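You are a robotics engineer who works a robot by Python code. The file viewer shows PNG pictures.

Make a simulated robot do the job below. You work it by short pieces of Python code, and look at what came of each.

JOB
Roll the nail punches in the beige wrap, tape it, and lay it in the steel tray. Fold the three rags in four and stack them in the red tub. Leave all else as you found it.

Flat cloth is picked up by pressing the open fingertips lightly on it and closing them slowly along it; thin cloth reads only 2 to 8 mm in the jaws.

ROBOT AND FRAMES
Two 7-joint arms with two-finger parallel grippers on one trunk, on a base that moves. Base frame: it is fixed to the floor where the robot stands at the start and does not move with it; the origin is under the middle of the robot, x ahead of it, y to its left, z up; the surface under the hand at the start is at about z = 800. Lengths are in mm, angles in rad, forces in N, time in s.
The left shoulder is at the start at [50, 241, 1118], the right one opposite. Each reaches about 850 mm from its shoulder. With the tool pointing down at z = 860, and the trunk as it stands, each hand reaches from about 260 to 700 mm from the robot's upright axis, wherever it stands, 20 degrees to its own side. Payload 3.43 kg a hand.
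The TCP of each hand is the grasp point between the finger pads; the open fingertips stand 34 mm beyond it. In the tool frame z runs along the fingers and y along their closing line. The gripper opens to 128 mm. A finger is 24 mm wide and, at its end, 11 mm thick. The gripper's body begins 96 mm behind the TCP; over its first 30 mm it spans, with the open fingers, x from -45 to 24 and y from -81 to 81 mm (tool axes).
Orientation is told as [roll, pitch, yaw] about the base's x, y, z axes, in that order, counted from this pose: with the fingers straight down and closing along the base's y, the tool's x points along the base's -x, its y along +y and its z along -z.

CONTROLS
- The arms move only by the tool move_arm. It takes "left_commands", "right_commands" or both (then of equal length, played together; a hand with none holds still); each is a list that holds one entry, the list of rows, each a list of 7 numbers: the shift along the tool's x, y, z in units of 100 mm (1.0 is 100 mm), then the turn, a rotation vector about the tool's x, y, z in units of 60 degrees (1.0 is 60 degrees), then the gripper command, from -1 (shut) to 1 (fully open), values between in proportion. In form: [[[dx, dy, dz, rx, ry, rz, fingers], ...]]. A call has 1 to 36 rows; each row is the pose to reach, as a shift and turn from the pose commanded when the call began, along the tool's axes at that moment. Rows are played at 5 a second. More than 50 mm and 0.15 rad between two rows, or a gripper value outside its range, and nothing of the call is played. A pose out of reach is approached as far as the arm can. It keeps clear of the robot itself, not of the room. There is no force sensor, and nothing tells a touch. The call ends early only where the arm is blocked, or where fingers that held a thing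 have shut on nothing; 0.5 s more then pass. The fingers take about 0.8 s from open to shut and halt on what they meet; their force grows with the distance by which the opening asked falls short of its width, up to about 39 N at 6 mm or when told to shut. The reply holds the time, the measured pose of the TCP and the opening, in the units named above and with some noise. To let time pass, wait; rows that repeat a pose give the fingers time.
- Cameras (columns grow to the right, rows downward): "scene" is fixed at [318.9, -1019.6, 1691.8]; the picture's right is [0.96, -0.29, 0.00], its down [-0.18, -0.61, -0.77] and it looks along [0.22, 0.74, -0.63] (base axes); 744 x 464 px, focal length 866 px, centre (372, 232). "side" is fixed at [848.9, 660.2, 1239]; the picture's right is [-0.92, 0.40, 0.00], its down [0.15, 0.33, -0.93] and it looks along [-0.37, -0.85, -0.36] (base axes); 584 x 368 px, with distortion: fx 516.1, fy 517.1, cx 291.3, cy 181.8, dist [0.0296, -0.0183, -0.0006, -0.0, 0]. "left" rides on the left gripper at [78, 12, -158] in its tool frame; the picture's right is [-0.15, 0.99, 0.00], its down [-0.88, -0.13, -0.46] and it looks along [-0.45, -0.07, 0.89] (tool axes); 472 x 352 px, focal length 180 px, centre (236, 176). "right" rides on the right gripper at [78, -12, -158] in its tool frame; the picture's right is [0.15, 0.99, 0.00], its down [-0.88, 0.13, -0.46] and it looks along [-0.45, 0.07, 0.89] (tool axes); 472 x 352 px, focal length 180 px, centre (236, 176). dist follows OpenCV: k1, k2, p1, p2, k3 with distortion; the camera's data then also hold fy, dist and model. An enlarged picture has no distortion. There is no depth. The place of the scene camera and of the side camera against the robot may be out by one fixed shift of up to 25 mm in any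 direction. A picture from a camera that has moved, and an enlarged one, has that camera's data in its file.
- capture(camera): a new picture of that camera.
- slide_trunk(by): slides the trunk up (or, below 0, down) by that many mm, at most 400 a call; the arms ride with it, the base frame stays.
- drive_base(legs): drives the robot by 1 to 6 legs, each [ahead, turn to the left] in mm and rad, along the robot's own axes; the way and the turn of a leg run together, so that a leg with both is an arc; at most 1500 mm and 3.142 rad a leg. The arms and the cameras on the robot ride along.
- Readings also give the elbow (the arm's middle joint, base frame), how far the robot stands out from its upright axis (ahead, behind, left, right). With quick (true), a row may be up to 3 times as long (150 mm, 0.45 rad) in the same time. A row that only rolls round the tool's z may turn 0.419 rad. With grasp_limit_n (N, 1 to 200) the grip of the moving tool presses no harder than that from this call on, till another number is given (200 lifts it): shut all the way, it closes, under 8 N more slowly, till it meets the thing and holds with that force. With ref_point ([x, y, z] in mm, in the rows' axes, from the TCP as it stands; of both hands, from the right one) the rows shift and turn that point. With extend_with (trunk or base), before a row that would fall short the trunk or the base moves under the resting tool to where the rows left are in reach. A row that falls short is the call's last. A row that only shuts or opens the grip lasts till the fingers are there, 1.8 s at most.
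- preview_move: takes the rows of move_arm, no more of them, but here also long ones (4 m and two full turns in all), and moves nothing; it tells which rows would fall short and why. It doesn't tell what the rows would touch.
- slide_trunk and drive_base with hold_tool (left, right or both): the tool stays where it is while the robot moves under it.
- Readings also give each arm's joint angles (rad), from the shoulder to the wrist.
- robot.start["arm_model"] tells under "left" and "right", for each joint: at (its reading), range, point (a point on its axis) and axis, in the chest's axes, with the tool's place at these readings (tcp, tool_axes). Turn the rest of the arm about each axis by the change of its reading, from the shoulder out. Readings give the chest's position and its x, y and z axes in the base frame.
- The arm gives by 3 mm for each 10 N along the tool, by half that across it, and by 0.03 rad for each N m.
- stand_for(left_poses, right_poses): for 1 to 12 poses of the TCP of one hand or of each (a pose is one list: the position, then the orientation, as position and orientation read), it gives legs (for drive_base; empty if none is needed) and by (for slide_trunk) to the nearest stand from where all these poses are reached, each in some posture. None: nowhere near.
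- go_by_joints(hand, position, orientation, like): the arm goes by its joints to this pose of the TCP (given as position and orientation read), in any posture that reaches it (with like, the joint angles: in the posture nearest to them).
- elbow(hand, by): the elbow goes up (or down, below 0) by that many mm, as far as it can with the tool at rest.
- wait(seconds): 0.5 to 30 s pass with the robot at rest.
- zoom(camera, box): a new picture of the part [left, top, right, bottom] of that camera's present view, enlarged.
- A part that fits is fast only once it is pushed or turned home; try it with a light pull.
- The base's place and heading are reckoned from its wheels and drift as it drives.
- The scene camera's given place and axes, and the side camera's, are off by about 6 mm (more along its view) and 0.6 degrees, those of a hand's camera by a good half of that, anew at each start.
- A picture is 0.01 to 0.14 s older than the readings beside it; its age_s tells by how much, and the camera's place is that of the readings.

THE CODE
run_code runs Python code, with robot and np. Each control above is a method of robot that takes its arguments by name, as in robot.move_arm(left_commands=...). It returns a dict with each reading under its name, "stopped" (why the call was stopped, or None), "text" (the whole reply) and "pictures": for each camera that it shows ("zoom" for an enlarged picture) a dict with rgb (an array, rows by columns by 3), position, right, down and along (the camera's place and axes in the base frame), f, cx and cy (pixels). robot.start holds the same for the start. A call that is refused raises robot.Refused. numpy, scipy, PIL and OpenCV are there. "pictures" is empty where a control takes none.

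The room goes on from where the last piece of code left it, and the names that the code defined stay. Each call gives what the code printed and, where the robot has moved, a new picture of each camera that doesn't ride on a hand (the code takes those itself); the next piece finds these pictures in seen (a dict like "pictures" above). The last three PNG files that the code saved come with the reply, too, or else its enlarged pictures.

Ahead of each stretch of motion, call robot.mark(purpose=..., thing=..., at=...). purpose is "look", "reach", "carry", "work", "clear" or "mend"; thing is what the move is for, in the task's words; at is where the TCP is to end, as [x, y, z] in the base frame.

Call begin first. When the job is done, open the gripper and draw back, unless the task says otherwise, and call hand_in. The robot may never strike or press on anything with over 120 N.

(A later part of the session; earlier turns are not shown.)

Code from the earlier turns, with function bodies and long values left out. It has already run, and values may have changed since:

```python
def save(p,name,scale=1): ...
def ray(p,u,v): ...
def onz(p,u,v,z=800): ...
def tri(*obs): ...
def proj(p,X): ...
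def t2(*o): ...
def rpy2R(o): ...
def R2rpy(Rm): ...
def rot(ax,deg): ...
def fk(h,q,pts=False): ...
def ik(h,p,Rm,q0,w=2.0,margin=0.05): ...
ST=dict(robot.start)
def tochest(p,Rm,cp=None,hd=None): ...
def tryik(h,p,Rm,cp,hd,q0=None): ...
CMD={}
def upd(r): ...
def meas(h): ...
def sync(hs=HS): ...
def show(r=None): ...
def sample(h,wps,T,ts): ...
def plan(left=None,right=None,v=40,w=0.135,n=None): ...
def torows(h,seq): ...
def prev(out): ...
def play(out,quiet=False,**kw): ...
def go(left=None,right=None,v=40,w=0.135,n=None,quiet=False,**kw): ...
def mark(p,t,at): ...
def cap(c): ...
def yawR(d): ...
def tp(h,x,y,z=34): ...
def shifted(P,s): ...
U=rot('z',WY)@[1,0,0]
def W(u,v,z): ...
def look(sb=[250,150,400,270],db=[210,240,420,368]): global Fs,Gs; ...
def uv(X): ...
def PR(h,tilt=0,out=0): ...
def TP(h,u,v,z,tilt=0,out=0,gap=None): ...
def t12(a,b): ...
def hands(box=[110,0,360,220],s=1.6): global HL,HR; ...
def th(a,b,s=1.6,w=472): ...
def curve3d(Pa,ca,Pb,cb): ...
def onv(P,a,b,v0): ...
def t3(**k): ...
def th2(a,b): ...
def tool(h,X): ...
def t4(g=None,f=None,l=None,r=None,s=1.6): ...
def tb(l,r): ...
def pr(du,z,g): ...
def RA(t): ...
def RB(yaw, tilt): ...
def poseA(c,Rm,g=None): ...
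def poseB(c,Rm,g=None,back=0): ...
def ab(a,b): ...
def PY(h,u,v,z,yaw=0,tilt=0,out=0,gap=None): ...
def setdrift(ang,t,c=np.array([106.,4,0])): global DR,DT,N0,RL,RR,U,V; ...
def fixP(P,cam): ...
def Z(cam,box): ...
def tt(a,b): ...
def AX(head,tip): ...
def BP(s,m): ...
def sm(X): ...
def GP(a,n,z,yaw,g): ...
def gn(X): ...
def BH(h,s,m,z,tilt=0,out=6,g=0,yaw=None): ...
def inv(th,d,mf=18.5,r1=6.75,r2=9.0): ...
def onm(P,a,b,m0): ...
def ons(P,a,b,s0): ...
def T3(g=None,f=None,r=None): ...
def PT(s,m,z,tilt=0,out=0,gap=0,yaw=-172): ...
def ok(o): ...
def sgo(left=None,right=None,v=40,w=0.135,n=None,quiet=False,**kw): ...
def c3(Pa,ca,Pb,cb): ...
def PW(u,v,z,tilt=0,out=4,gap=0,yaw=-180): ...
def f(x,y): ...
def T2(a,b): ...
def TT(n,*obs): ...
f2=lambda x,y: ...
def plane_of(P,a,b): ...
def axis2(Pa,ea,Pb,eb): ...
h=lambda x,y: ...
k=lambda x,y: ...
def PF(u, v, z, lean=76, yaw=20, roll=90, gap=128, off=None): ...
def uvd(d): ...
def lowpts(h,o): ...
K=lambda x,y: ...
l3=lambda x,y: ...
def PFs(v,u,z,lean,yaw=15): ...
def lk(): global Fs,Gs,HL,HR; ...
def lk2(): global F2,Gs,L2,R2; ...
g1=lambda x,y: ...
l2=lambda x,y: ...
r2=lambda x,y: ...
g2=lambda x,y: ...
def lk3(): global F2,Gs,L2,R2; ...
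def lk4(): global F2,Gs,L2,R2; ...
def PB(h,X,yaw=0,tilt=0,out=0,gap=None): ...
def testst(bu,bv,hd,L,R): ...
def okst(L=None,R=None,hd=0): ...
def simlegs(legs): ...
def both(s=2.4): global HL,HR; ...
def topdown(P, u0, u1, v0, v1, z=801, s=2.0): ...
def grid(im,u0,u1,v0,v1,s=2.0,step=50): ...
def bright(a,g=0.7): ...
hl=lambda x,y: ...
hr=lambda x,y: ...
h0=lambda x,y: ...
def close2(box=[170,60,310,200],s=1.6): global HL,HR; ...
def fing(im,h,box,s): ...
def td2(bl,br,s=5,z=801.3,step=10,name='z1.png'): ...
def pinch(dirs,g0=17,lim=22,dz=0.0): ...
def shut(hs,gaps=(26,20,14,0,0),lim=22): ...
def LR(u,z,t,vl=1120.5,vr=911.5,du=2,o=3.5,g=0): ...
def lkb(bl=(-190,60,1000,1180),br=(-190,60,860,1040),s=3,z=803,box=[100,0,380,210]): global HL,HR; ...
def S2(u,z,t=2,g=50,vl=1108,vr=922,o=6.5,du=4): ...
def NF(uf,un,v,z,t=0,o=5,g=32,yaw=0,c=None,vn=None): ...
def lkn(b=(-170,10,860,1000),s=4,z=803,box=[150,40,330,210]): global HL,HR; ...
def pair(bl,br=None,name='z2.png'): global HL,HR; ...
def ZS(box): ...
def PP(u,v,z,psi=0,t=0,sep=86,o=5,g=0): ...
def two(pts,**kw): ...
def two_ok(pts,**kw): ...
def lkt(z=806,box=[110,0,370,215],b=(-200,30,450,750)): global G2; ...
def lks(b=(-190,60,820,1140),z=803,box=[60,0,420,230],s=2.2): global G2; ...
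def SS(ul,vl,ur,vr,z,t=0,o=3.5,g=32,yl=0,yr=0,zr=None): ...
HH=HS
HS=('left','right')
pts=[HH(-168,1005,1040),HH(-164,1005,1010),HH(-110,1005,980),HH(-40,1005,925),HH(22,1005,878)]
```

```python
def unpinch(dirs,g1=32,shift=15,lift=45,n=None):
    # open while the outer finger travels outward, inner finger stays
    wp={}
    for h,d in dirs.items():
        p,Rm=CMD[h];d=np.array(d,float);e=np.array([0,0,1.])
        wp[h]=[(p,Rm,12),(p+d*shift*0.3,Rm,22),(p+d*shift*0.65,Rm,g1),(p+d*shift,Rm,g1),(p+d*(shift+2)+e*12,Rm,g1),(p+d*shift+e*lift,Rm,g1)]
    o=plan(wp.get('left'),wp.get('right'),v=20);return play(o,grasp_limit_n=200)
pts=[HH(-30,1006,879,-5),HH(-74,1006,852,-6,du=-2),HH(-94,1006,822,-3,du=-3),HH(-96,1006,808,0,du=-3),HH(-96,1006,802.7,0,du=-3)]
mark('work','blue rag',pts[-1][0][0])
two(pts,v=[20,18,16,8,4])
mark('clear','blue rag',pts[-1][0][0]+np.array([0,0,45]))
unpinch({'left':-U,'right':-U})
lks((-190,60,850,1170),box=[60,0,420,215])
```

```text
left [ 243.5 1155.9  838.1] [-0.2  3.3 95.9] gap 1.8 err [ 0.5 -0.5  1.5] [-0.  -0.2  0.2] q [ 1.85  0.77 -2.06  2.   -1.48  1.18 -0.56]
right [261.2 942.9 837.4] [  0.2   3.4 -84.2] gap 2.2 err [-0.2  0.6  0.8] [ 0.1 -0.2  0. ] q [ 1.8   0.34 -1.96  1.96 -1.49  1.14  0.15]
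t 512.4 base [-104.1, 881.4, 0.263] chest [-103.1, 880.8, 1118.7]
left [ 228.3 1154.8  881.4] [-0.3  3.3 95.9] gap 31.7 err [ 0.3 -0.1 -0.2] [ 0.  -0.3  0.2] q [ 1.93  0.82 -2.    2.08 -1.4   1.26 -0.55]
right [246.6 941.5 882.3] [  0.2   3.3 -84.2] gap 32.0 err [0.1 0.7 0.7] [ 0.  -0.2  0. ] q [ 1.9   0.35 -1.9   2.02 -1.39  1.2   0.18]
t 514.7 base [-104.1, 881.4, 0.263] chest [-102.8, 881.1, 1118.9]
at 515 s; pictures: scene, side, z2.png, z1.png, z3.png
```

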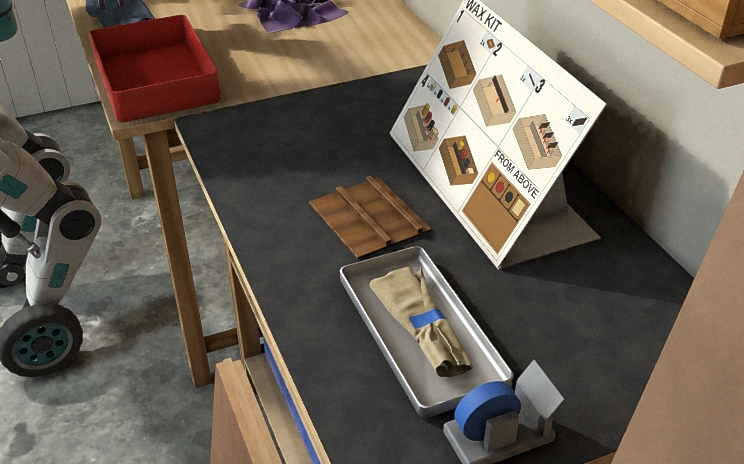

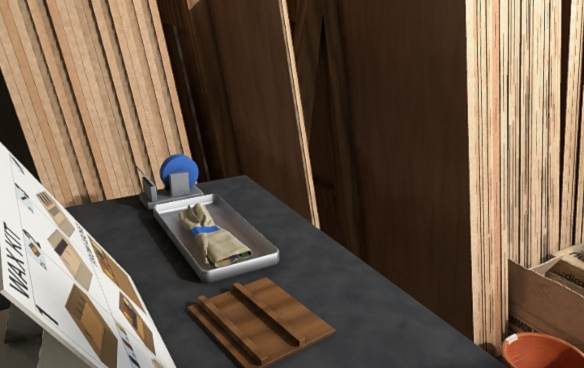

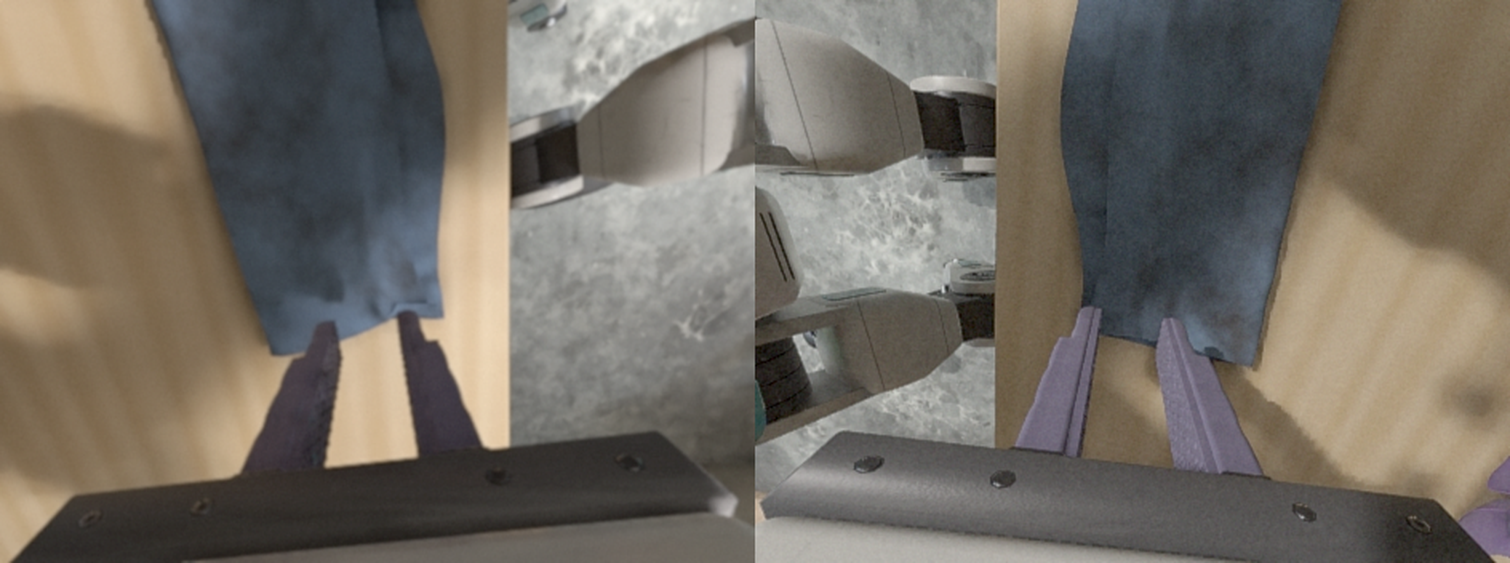

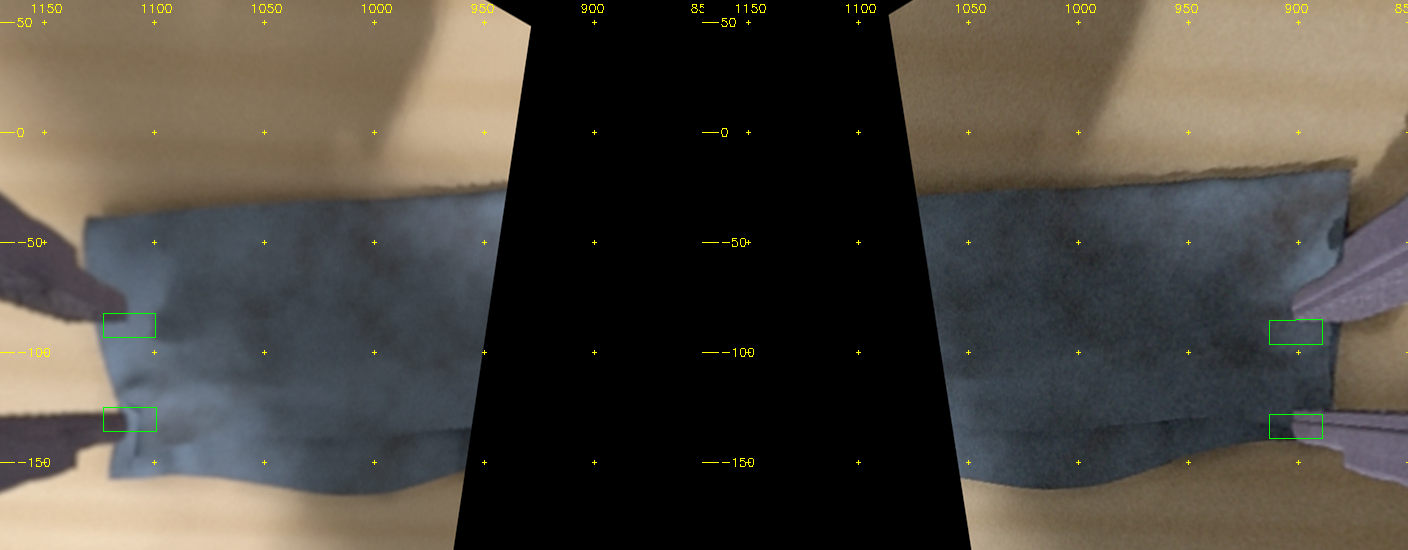

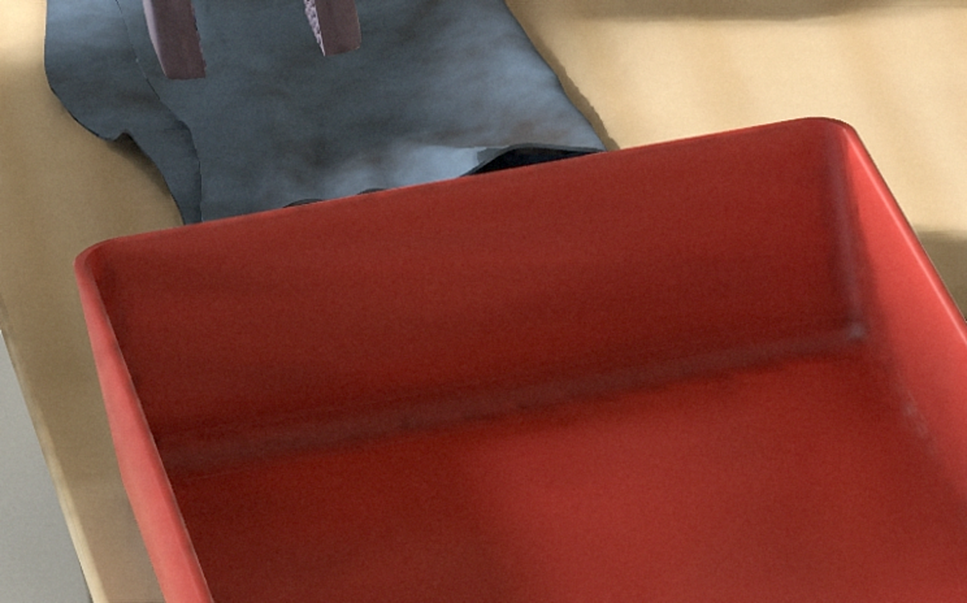

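```python
print(type(HS),HS)
show()
lks(b=(-200,30,850,1160),z=803,box=[60,0,420,268],s=2.6)
```

```text
<class 'tuple'> ('left', 'right')
left [ 228.3 1154.8  881.4] [-0.3  3.3 95.9] gap 31.7 err [ 0.3 -0.1 -0.2] [ 0.  -0.3  0.2] q [ 1.93  0.82 -2.    2.08 -1.4   1.26 -0.55]
right [246.6 941.5 882.3] [  0.2   3.3 -84.2] gap 32.0 err [0.1 0.7 0.7] [ 0.  -0.2  0. ] q [ 1.9   0.35 -1.9   2.02 -1.39  1.2   0.18]
t 514.7 base [-104.1, 881.4, 0.263] chest [-102.8, 881.1, 1118.9]
at 515 s; pictures: z2.png, z1.png, z3.png
```

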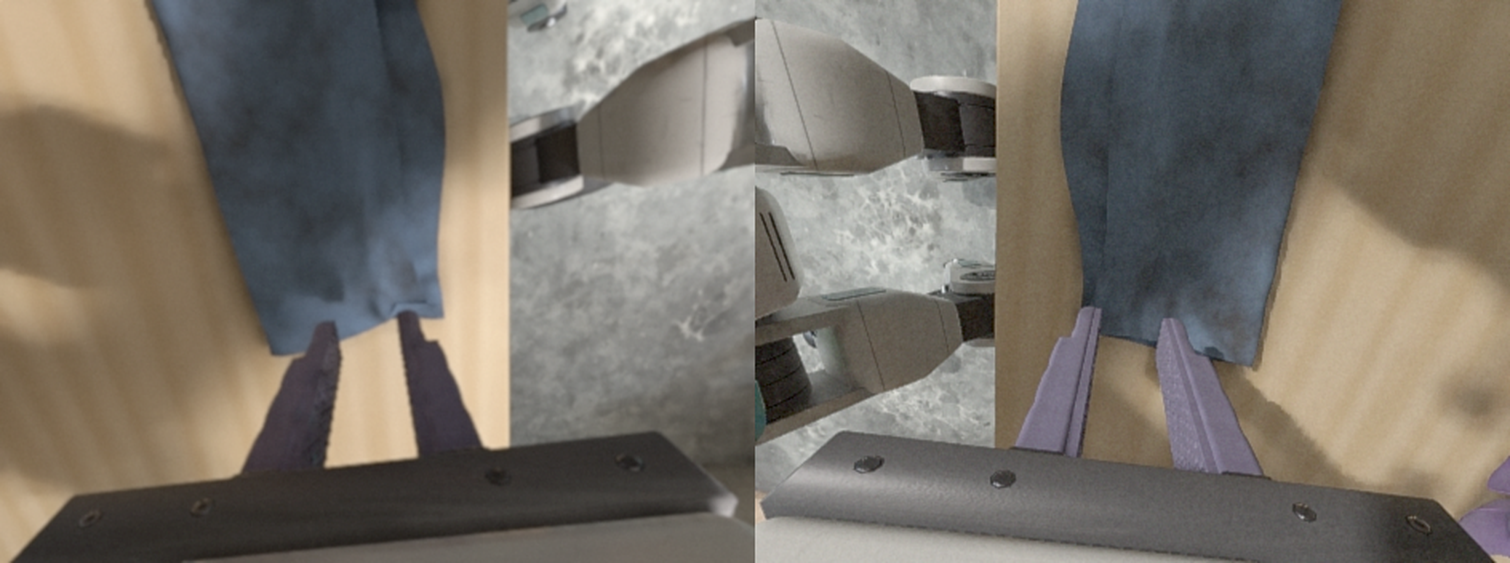

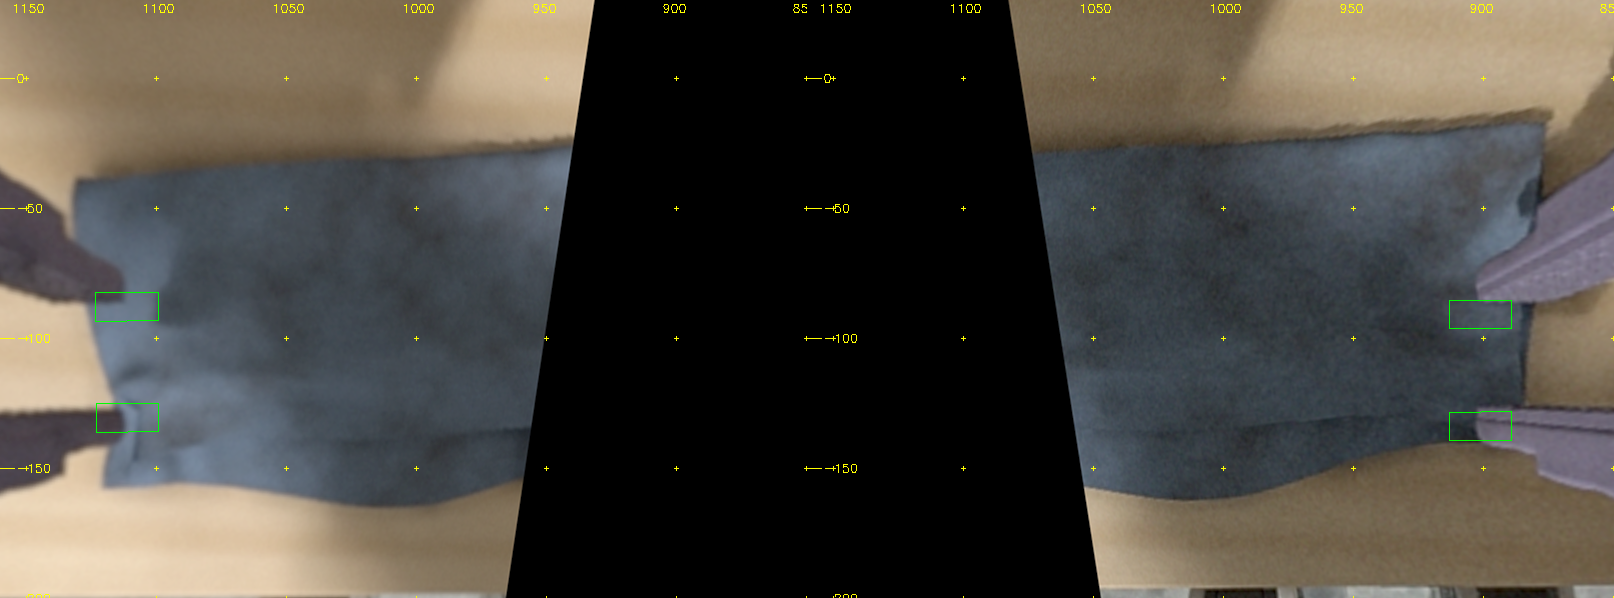

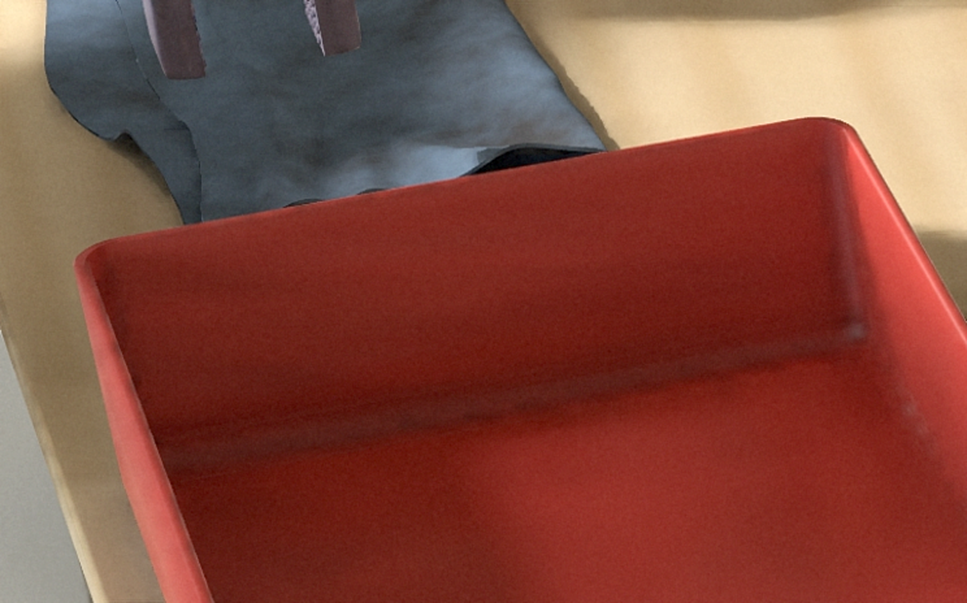

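```python
p1=(PY('left',-45,1010,868,55,0,-1,38),PY('right',-128,903,858,55,0,-1,38))
p2=NF(-31,-131,905,838,0,5,40,vn=911)
print(two_ok([p1,p2]))
mark('reach','blue rag',p2[1][0])
two([p1,p2])
lks(b=(-190,20,840,1000),z=802.5,box=[110,20,370,215],s=3.6)
```

```text
(13, (True, 'every row is in reach'))
left [330.5 955.7 871.5] [  -0.2   -5.  -174.6] gap 40.7 err [ 0.6  0.  -0.4] [ 0.2  0.  -0.3] q [ 1.86 -0.01 -2.    1.37 -1.1   1.27  1.05]
right [224.1 951.3 872. ] [ 0.2 -4.8  5.7] gap 38.2 err [0.2 0.3 0.1] [ 0.2  0.2 -0. ] q [ 1.83  0.26 -1.84  2.06 -1.52  1.3  -1.21]
t 518.0 base [-104.1, 881.4, 0.263] chest [-102.8, 881.0, 1118.6]
at 518 s; pictures: scene, side, z2.png, z1.png, z3.png
```

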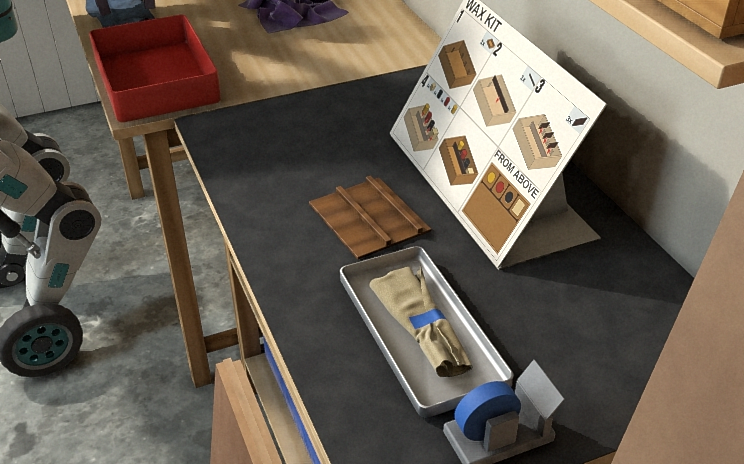

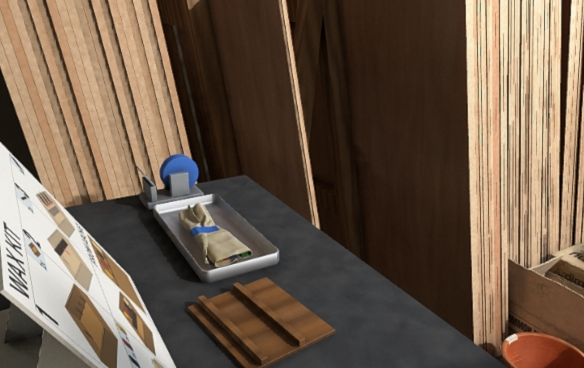

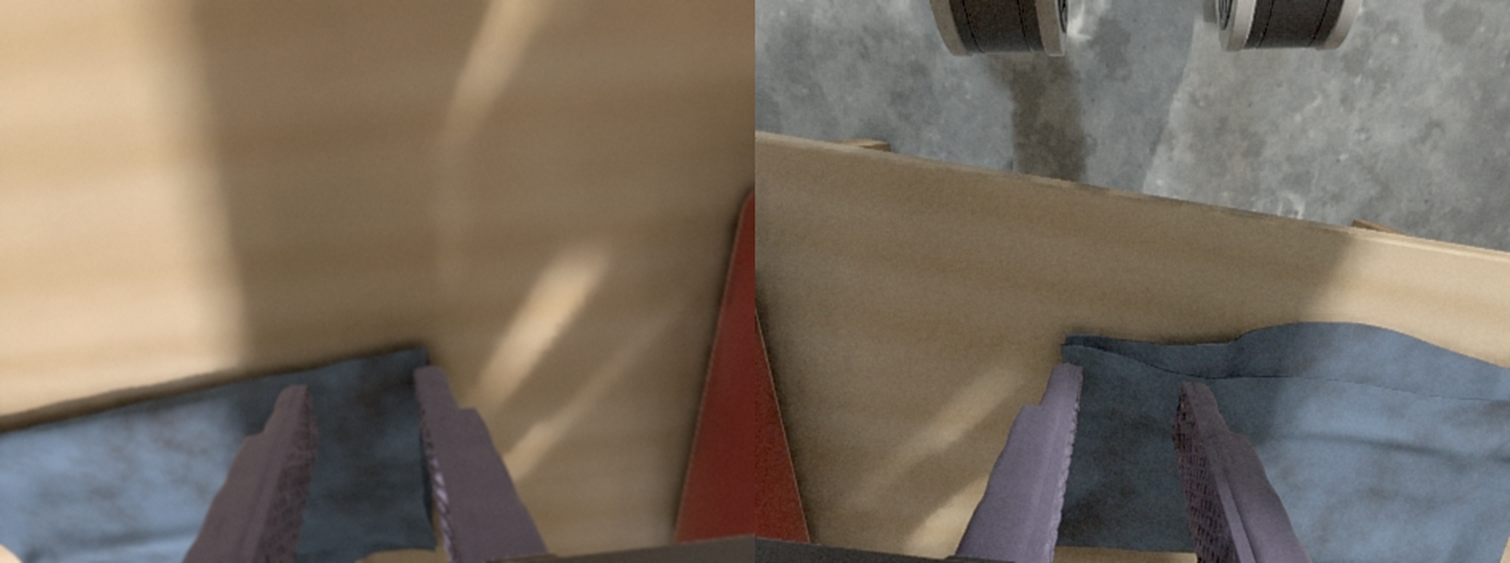

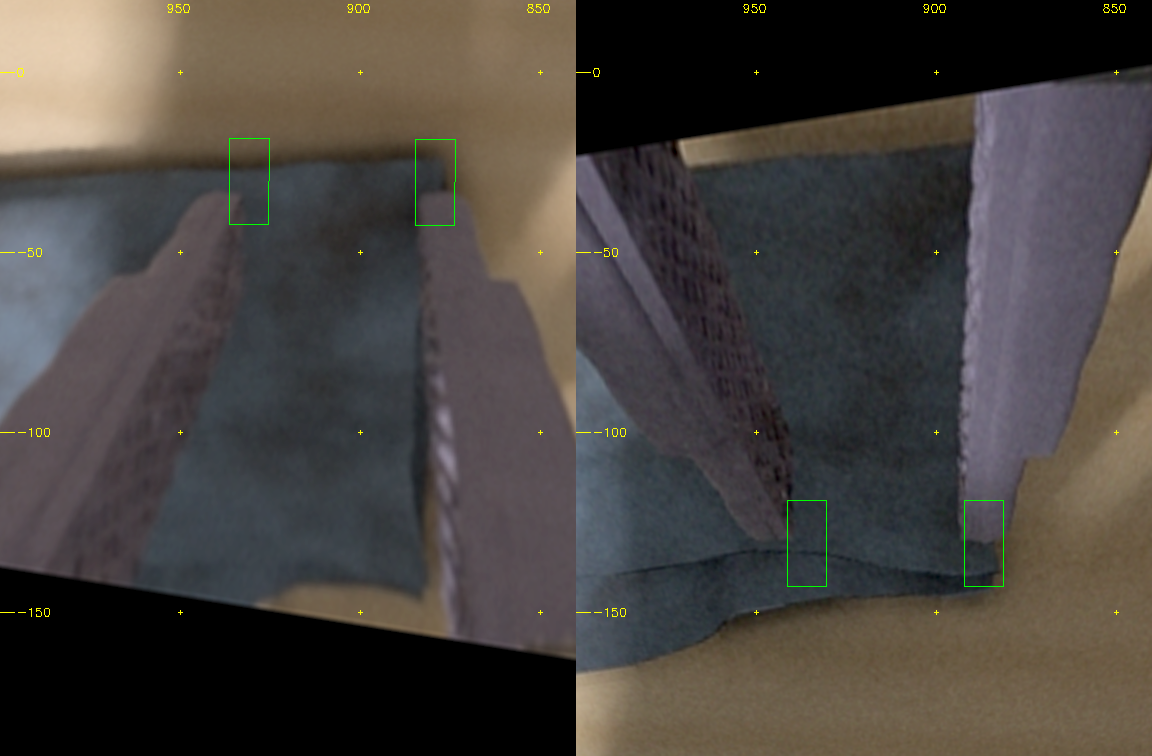

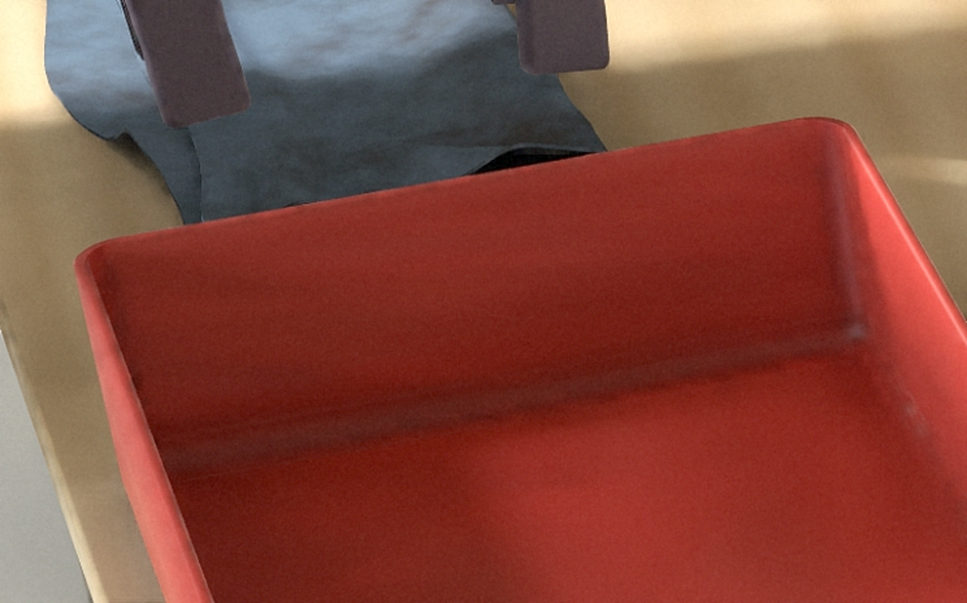

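```python
def corners(pose):
    p,Rm,g=pose
    return np.array([uv(p+Rm@np.array([x,s*(g/2+y),34])) for s in (-1,1) for y in (0,11) for x in (-12,12)])
def NF2(uf,vf,zf,un,vn,zn,tf=0,tn=0,of=5,on=7,gf=40,gn=44):
    return PY('left',uf,vf,zf,90,tf,-of,gf),PY('right',un,vn,zn,90,tn,-on,gn)
q=NF2(-38,901,802.0,-130.5,902.5,800.9,0,-1.3)
print(corners(q[0]));print(corners(q[1]))
qa=NF2(-38,901,812,-130.5,902.5,811,0,-1.3)
print(two_ok([qa,q]))
mark('reach','blue rag',q[1][0])
two([qa,q],v=[25,6])
close2()
td2((-90,0,860,960),(-170,-80,860,960),s=7,z=802.5)
```

```text
[[-50. 921. 803.]
 [-26. 921. 801.]
 [-50. 932. 803.]
 [-26. 932. 801.]
 [-50. 881. 803.]
 [-26. 881. 801.]
 [-50. 870. 803.]
 [-26. 870. 801.]]
[[-118.6  880.5  801.9]
 [-142.4  880.5  798.9]
 [-118.6  869.5  801.6]
 [-142.4  869.5  798.7]
 [-118.6  924.5  802.9]
 [-142.4  924.5  799.9]
 [-118.6  935.5  803.1]
 [-142.4  935.5  800.2]]
(2, (True, 'every row is in reach'))
left [323.5 950.6 836.9] [   0.    -4.9 -174.1] gap 38.9 err [ 0.1 -0.4  1. ] [ 0.  -0.1  0.1] q [ 1.81 -0.02 -2.04  1.39 -1.14  1.2   1.09]
right [224.4 942.2 836.9] [ 1.2 -6.9  5.5] gap 43.9 err [0.2 0.4 2.3] [-0.1  0.1 -0.1] q [ 1.79  0.26 -1.93  2.11 -1.66  1.23 -1.13]
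t 519.4 base [-104.1, 881.4, 0.263] chest [-103.3, 880.9, 1119.1]
at 519 s; pictures: scene, side, z3.png, z1.png
```

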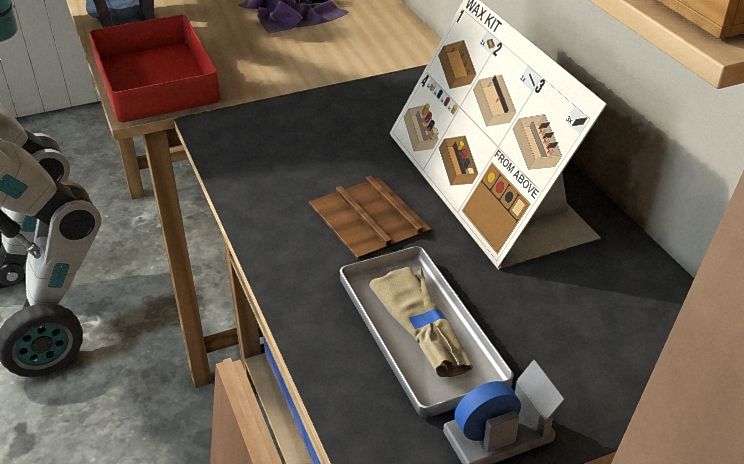

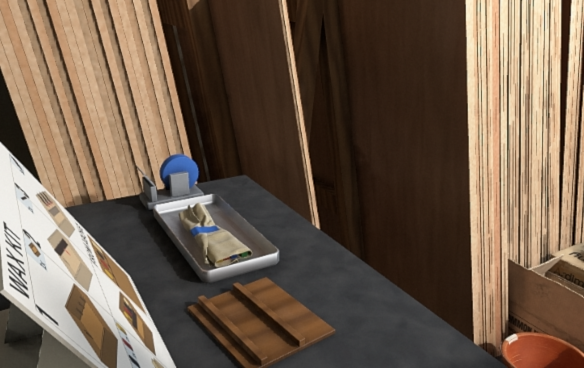

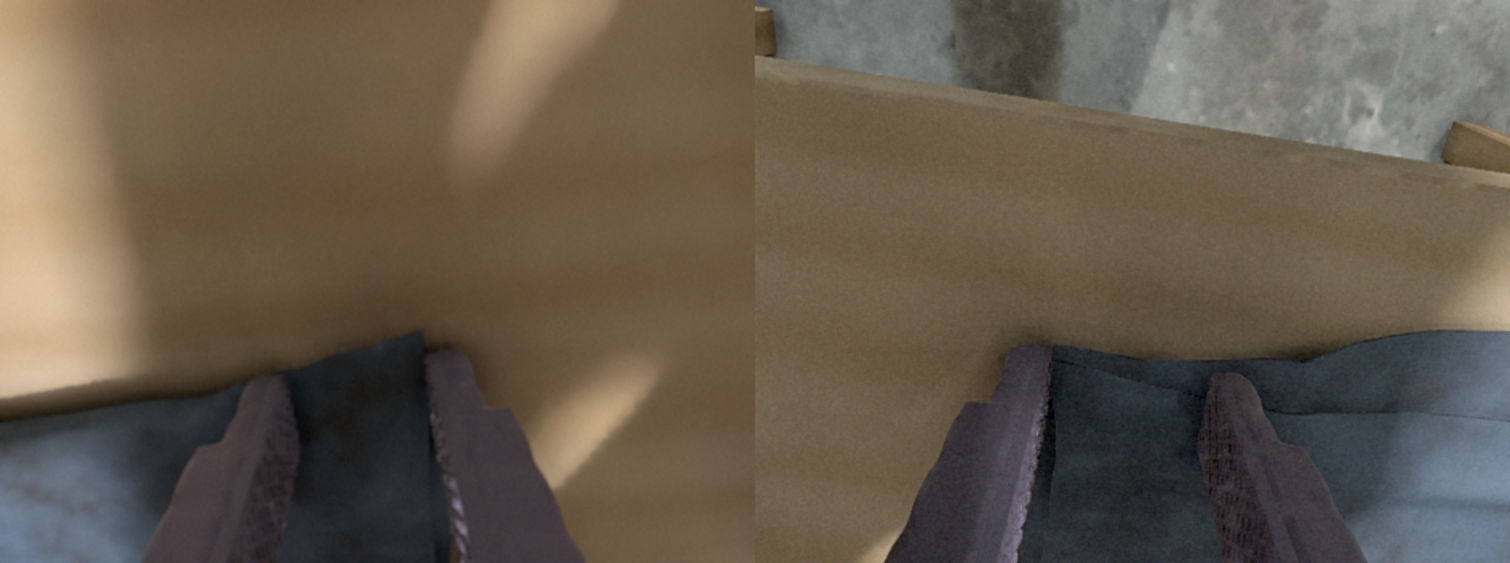

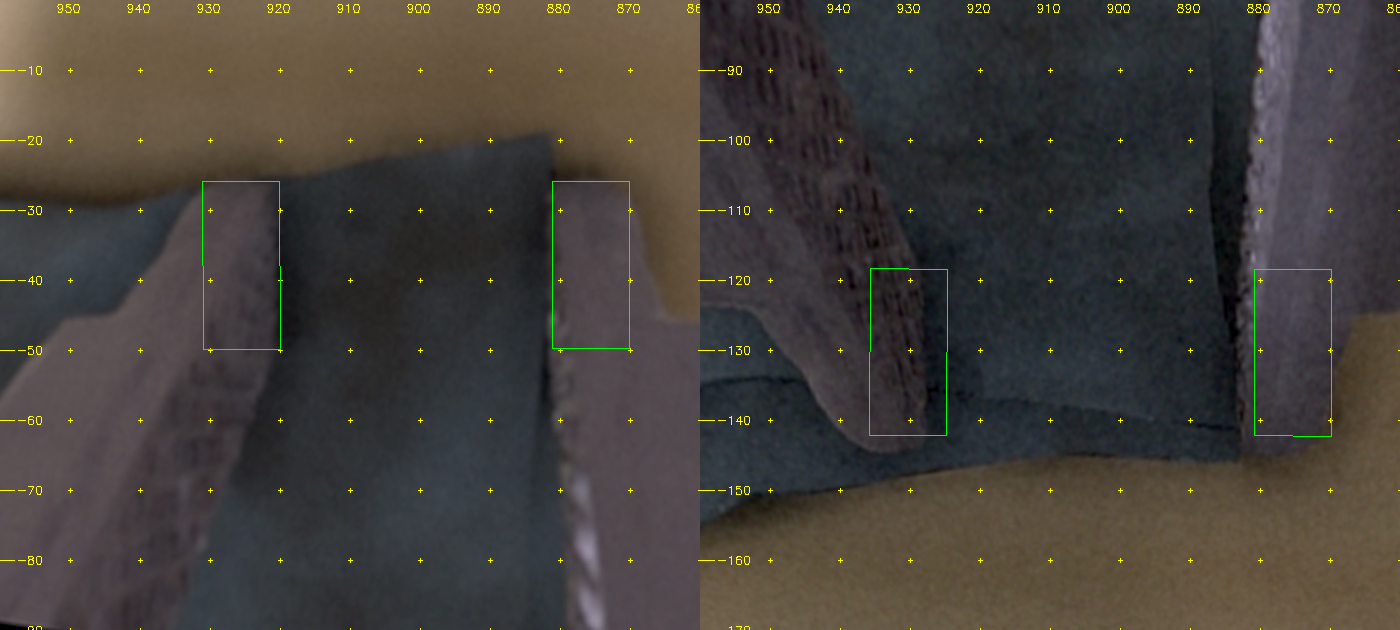

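```python
mark('work','blue rag',CMD['right'][0])
r=play(plan([(None,None,g) for g in (35,30,25,20)],[(None,None,g) for g in (38,32,26,20)]),grasp_limit_n=22)
close2([190,80,290,180])
```

```text
left [323.5 950.2 836.9] [ 1.000e-01 -4.800e+00 -1.742e+02] gap 18.7 err [ 0.1 -0.8  1. ] [-0.1 -0.2  0.1] q [ 1.81 -0.02 -2.04  1.39 -1.14  1.2   1.09]
right [224.7 941.9 836.7] [ 1.1 -6.9  5.3] gap 19.1 err [0.5 0.1 2.1] [-0.2  0.1 -0.3] q [ 1.79  0.26 -1.93  2.11 -1.66  1.23 -1.13]
t 522.0 base [-104.1, 881.4, 0.263] chest [-103.2, 880.8, 1119.1]
at 522 s; pictures: scene, side, z3.png
```

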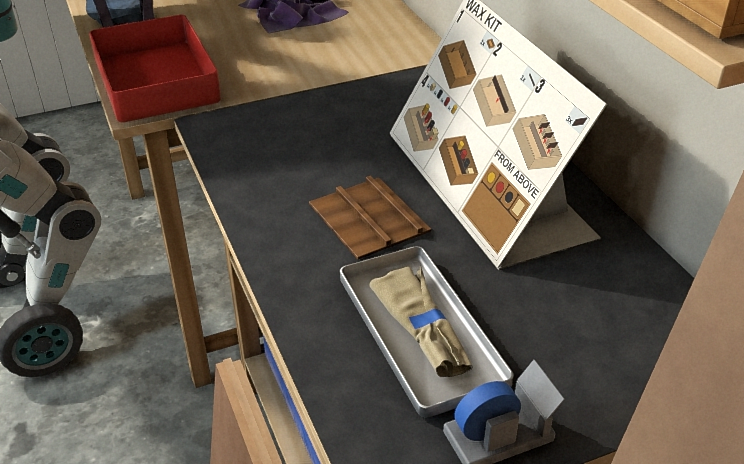

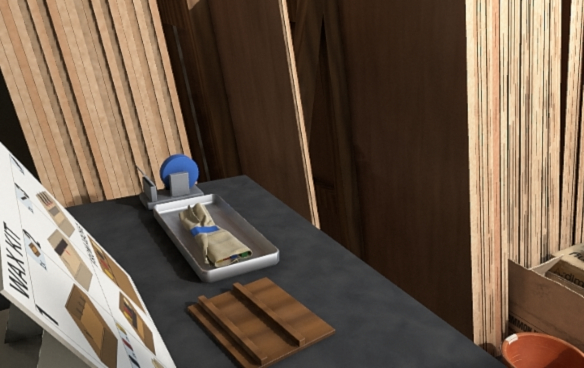

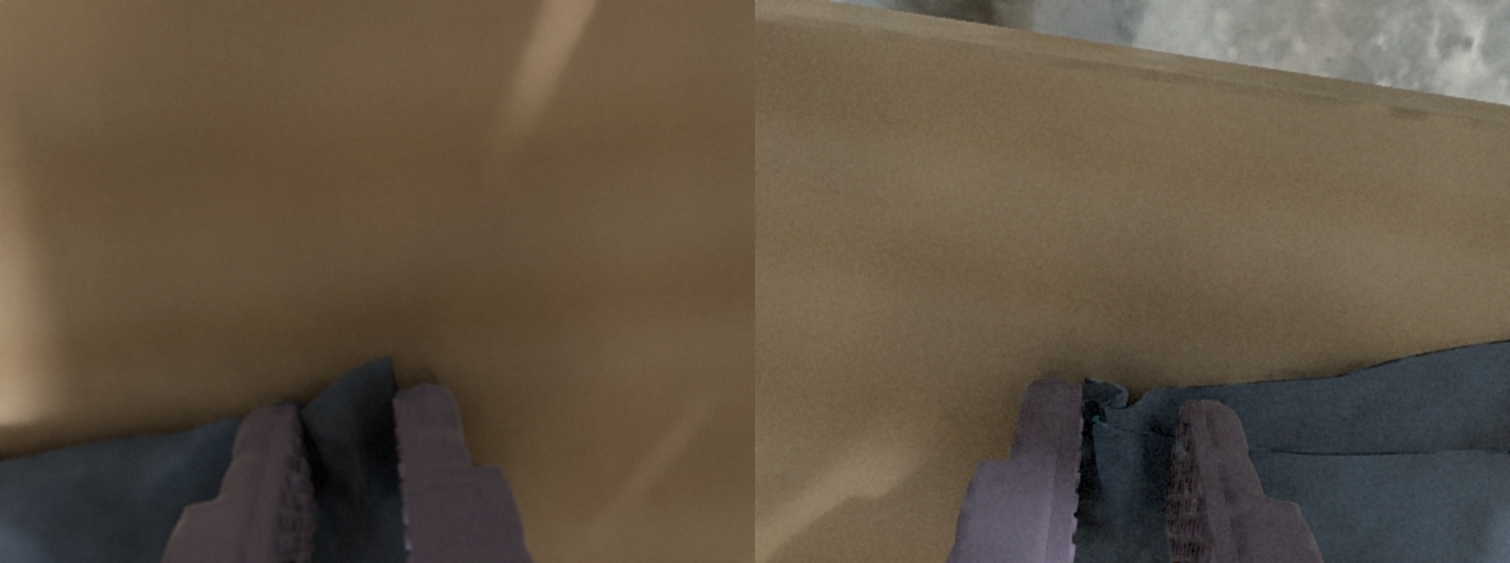

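```python
shut(HS,gaps=(14,0),lim=22)
def NB(v,z,t=0,g=0,du=0):
    return NF2(-38+du,v,z,-130.5+du,v+1.5,z-0.5,t,t,5,7,g,g)
mark('carry','blue rag',NB(915,875)[1][0])
two([NB(902,820),NB(912,878)],v=[12,25])
lks(b=(-190,20,840,1000),z=802.5,box=[130,60,350,225],s=3.6)
G2=ZS([85,0,185,40]);save(dict(rgb=bright(G2['rgb'],.7)),'z3.png',1.3)
```

```text
left [322.9 950.  839.2] [ 1.000e-01 -4.900e+00 -1.741e+02] gap 4.0 err [-0.5 -1.   3.3] [-0.1 -0.1  0.2] q [ 1.81 -0.02 -2.04  1.39 -1.14  1.21  1.09]
right [224.4 942.5 836.7] [ 1.7 -7.   5.3] gap 3.6 err [0.2 0.7 2.1] [ 0.4  0.  -0.2] q [ 1.79  0.26 -1.93  2.11 -1.67  1.23 -1.13]
t 528.6 base [-104.1, 881.4, 0.263] chest [-103.5, 880.9, 1119.1]
left [322.6 962.1 912. ] [  -0.2   -4.9 -174.1] gap 3.2 err [0.3 0.2 0.1] [ 0.2 -0.1  0.1] q [ 1.94  0.04 -1.95  1.42 -1.06  1.33  1.07]
right [223.3 953.7 911.8] [ 0.1 -7.3  5.5] gap 3.6 err [0.3 0.2 0.6] [ 0.1 -0.3 -0.2] q [ 1.91  0.25 -1.78  2.07 -1.45  1.36 -1.19]
t 530.1 base [-104.1, 881.4, 0.263] chest [-102.7, 881.0, 1119.0]
at 530 s; pictures: scene, side, z2.png, z1.png, z3.png
```

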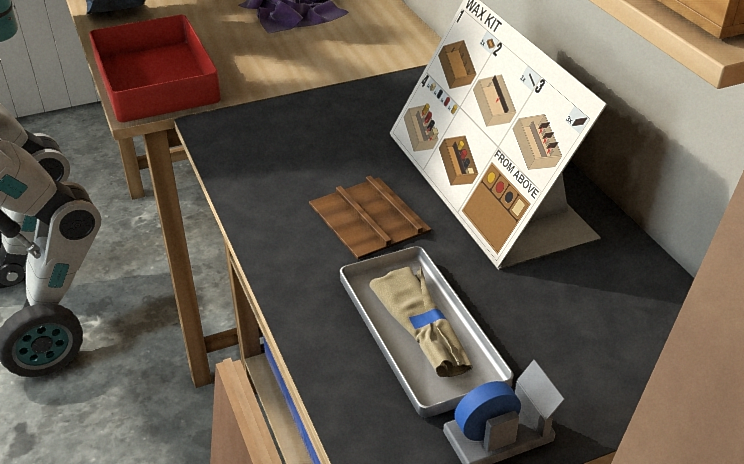

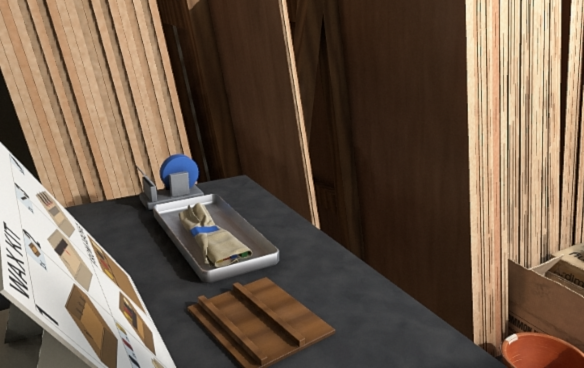

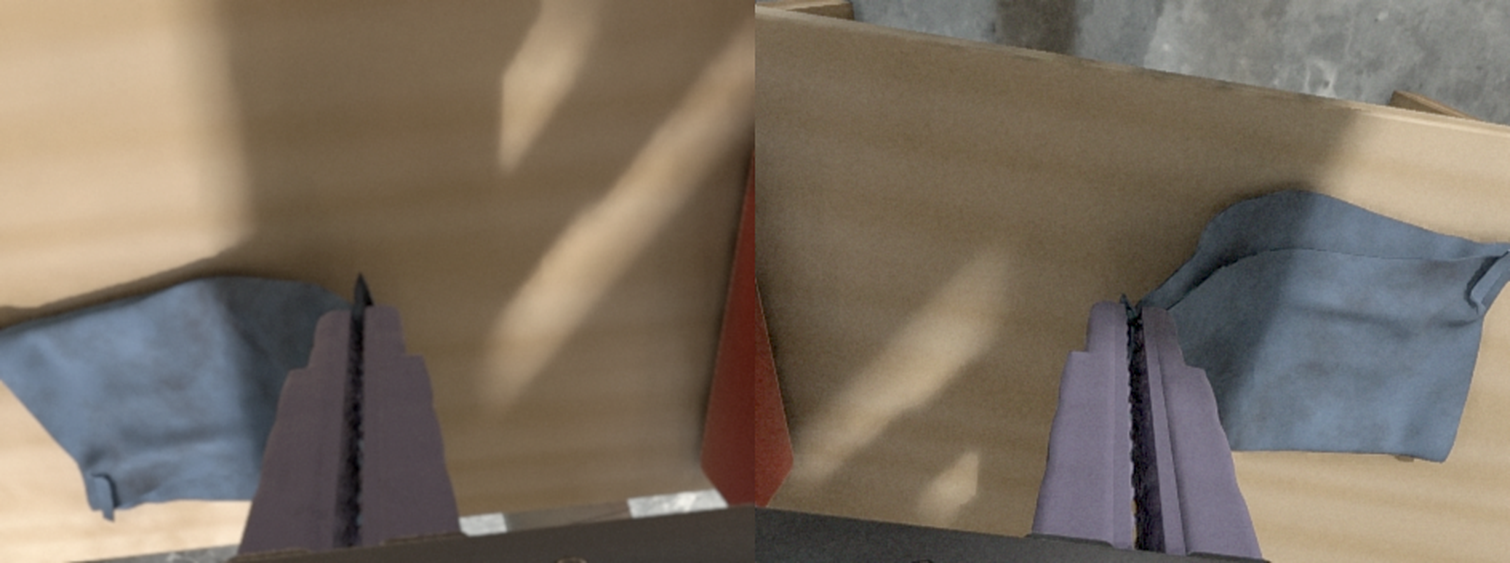

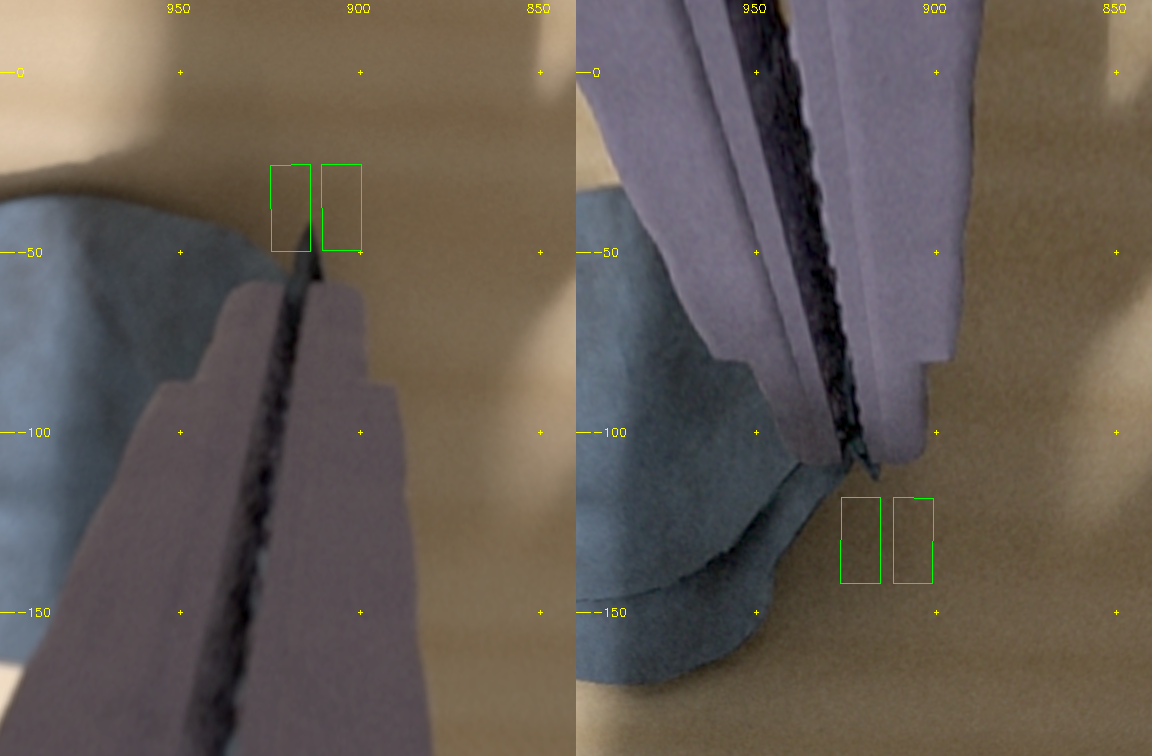

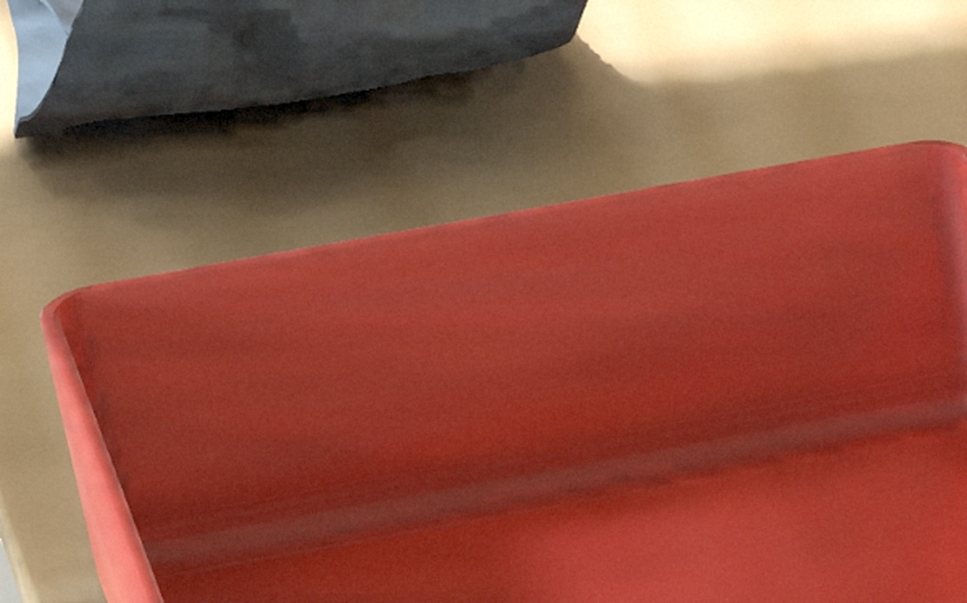

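```python
def PQ(u,v,z,psi=0,t=0,sep=92.5,of=5,on=7,g=0,dv=1.5):
    a=np.radians(psi);e=np.array([np.cos(a),np.sin(a)]);f=np.array([-np.sin(a),np.cos(a)])
    L=np.array([u,v])+e*sep/2-f*dv/2;R=np.array([u,v])-e*sep/2+f*dv/2
    return PY('left',L[0],L[1],z,90+psi,t,-of,g),PY('right',R[0],R[1],z,90+psi,t,-on,g)
bx=np.array(ST['robot x, y, heading'][:2]+[0]);print(uv(bx))
B=uv(bx)[:2]
def pre(u,v,a):
    d=np.array([u,v])-B;c,s=np.cos(a),np.sin(a);return B+np.array([c*d[0]-s*d[1],s*d[0]+c*d[1]])
print(pre(-76,560,0.79))
```

```text
[-467.3  874.5    0. ]
[ 31.52077619 931.10188372]
at 530 s; pictures: none, as the robot has not moved
```

```python
pts=[PQ(-84,938,945),PQ(-80,965,1020,3),PQ(-45,965,1072,16),PQ(31,931,1098,45)]
print(two_ok(pts,v=36))
mark('carry','blue rag',pts[-1][1][0])
two(pts,v=36)
both()
```

```text
(11, (True, 'every row is in reach'))
left [ 417.6 1024.3 1131.7] [   0.    -4.8 -129.4] gap 3.2 err [-0.2 -0.8 -0.2] [ 0.1 -0.1 -0.2] q [ 2.1  -0.21 -1.94  0.37 -0.86  1.91  1.24]
right [ 353.6  948.9 1132. ] [ 0.2 -7.  50.5] gap 3.6 err [0.  0.  0.3] [ 0.1  0.2 -0.2] q [ 2.03  0.33 -1.41  1.42 -1.23  1.82 -2.58]
t 532.8 base [-104.1, 881.4, 0.263] chest [-103.1, 881.1, 1119.2]
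at 533 s; pictures: scene, side, z1.png, z2.png
```

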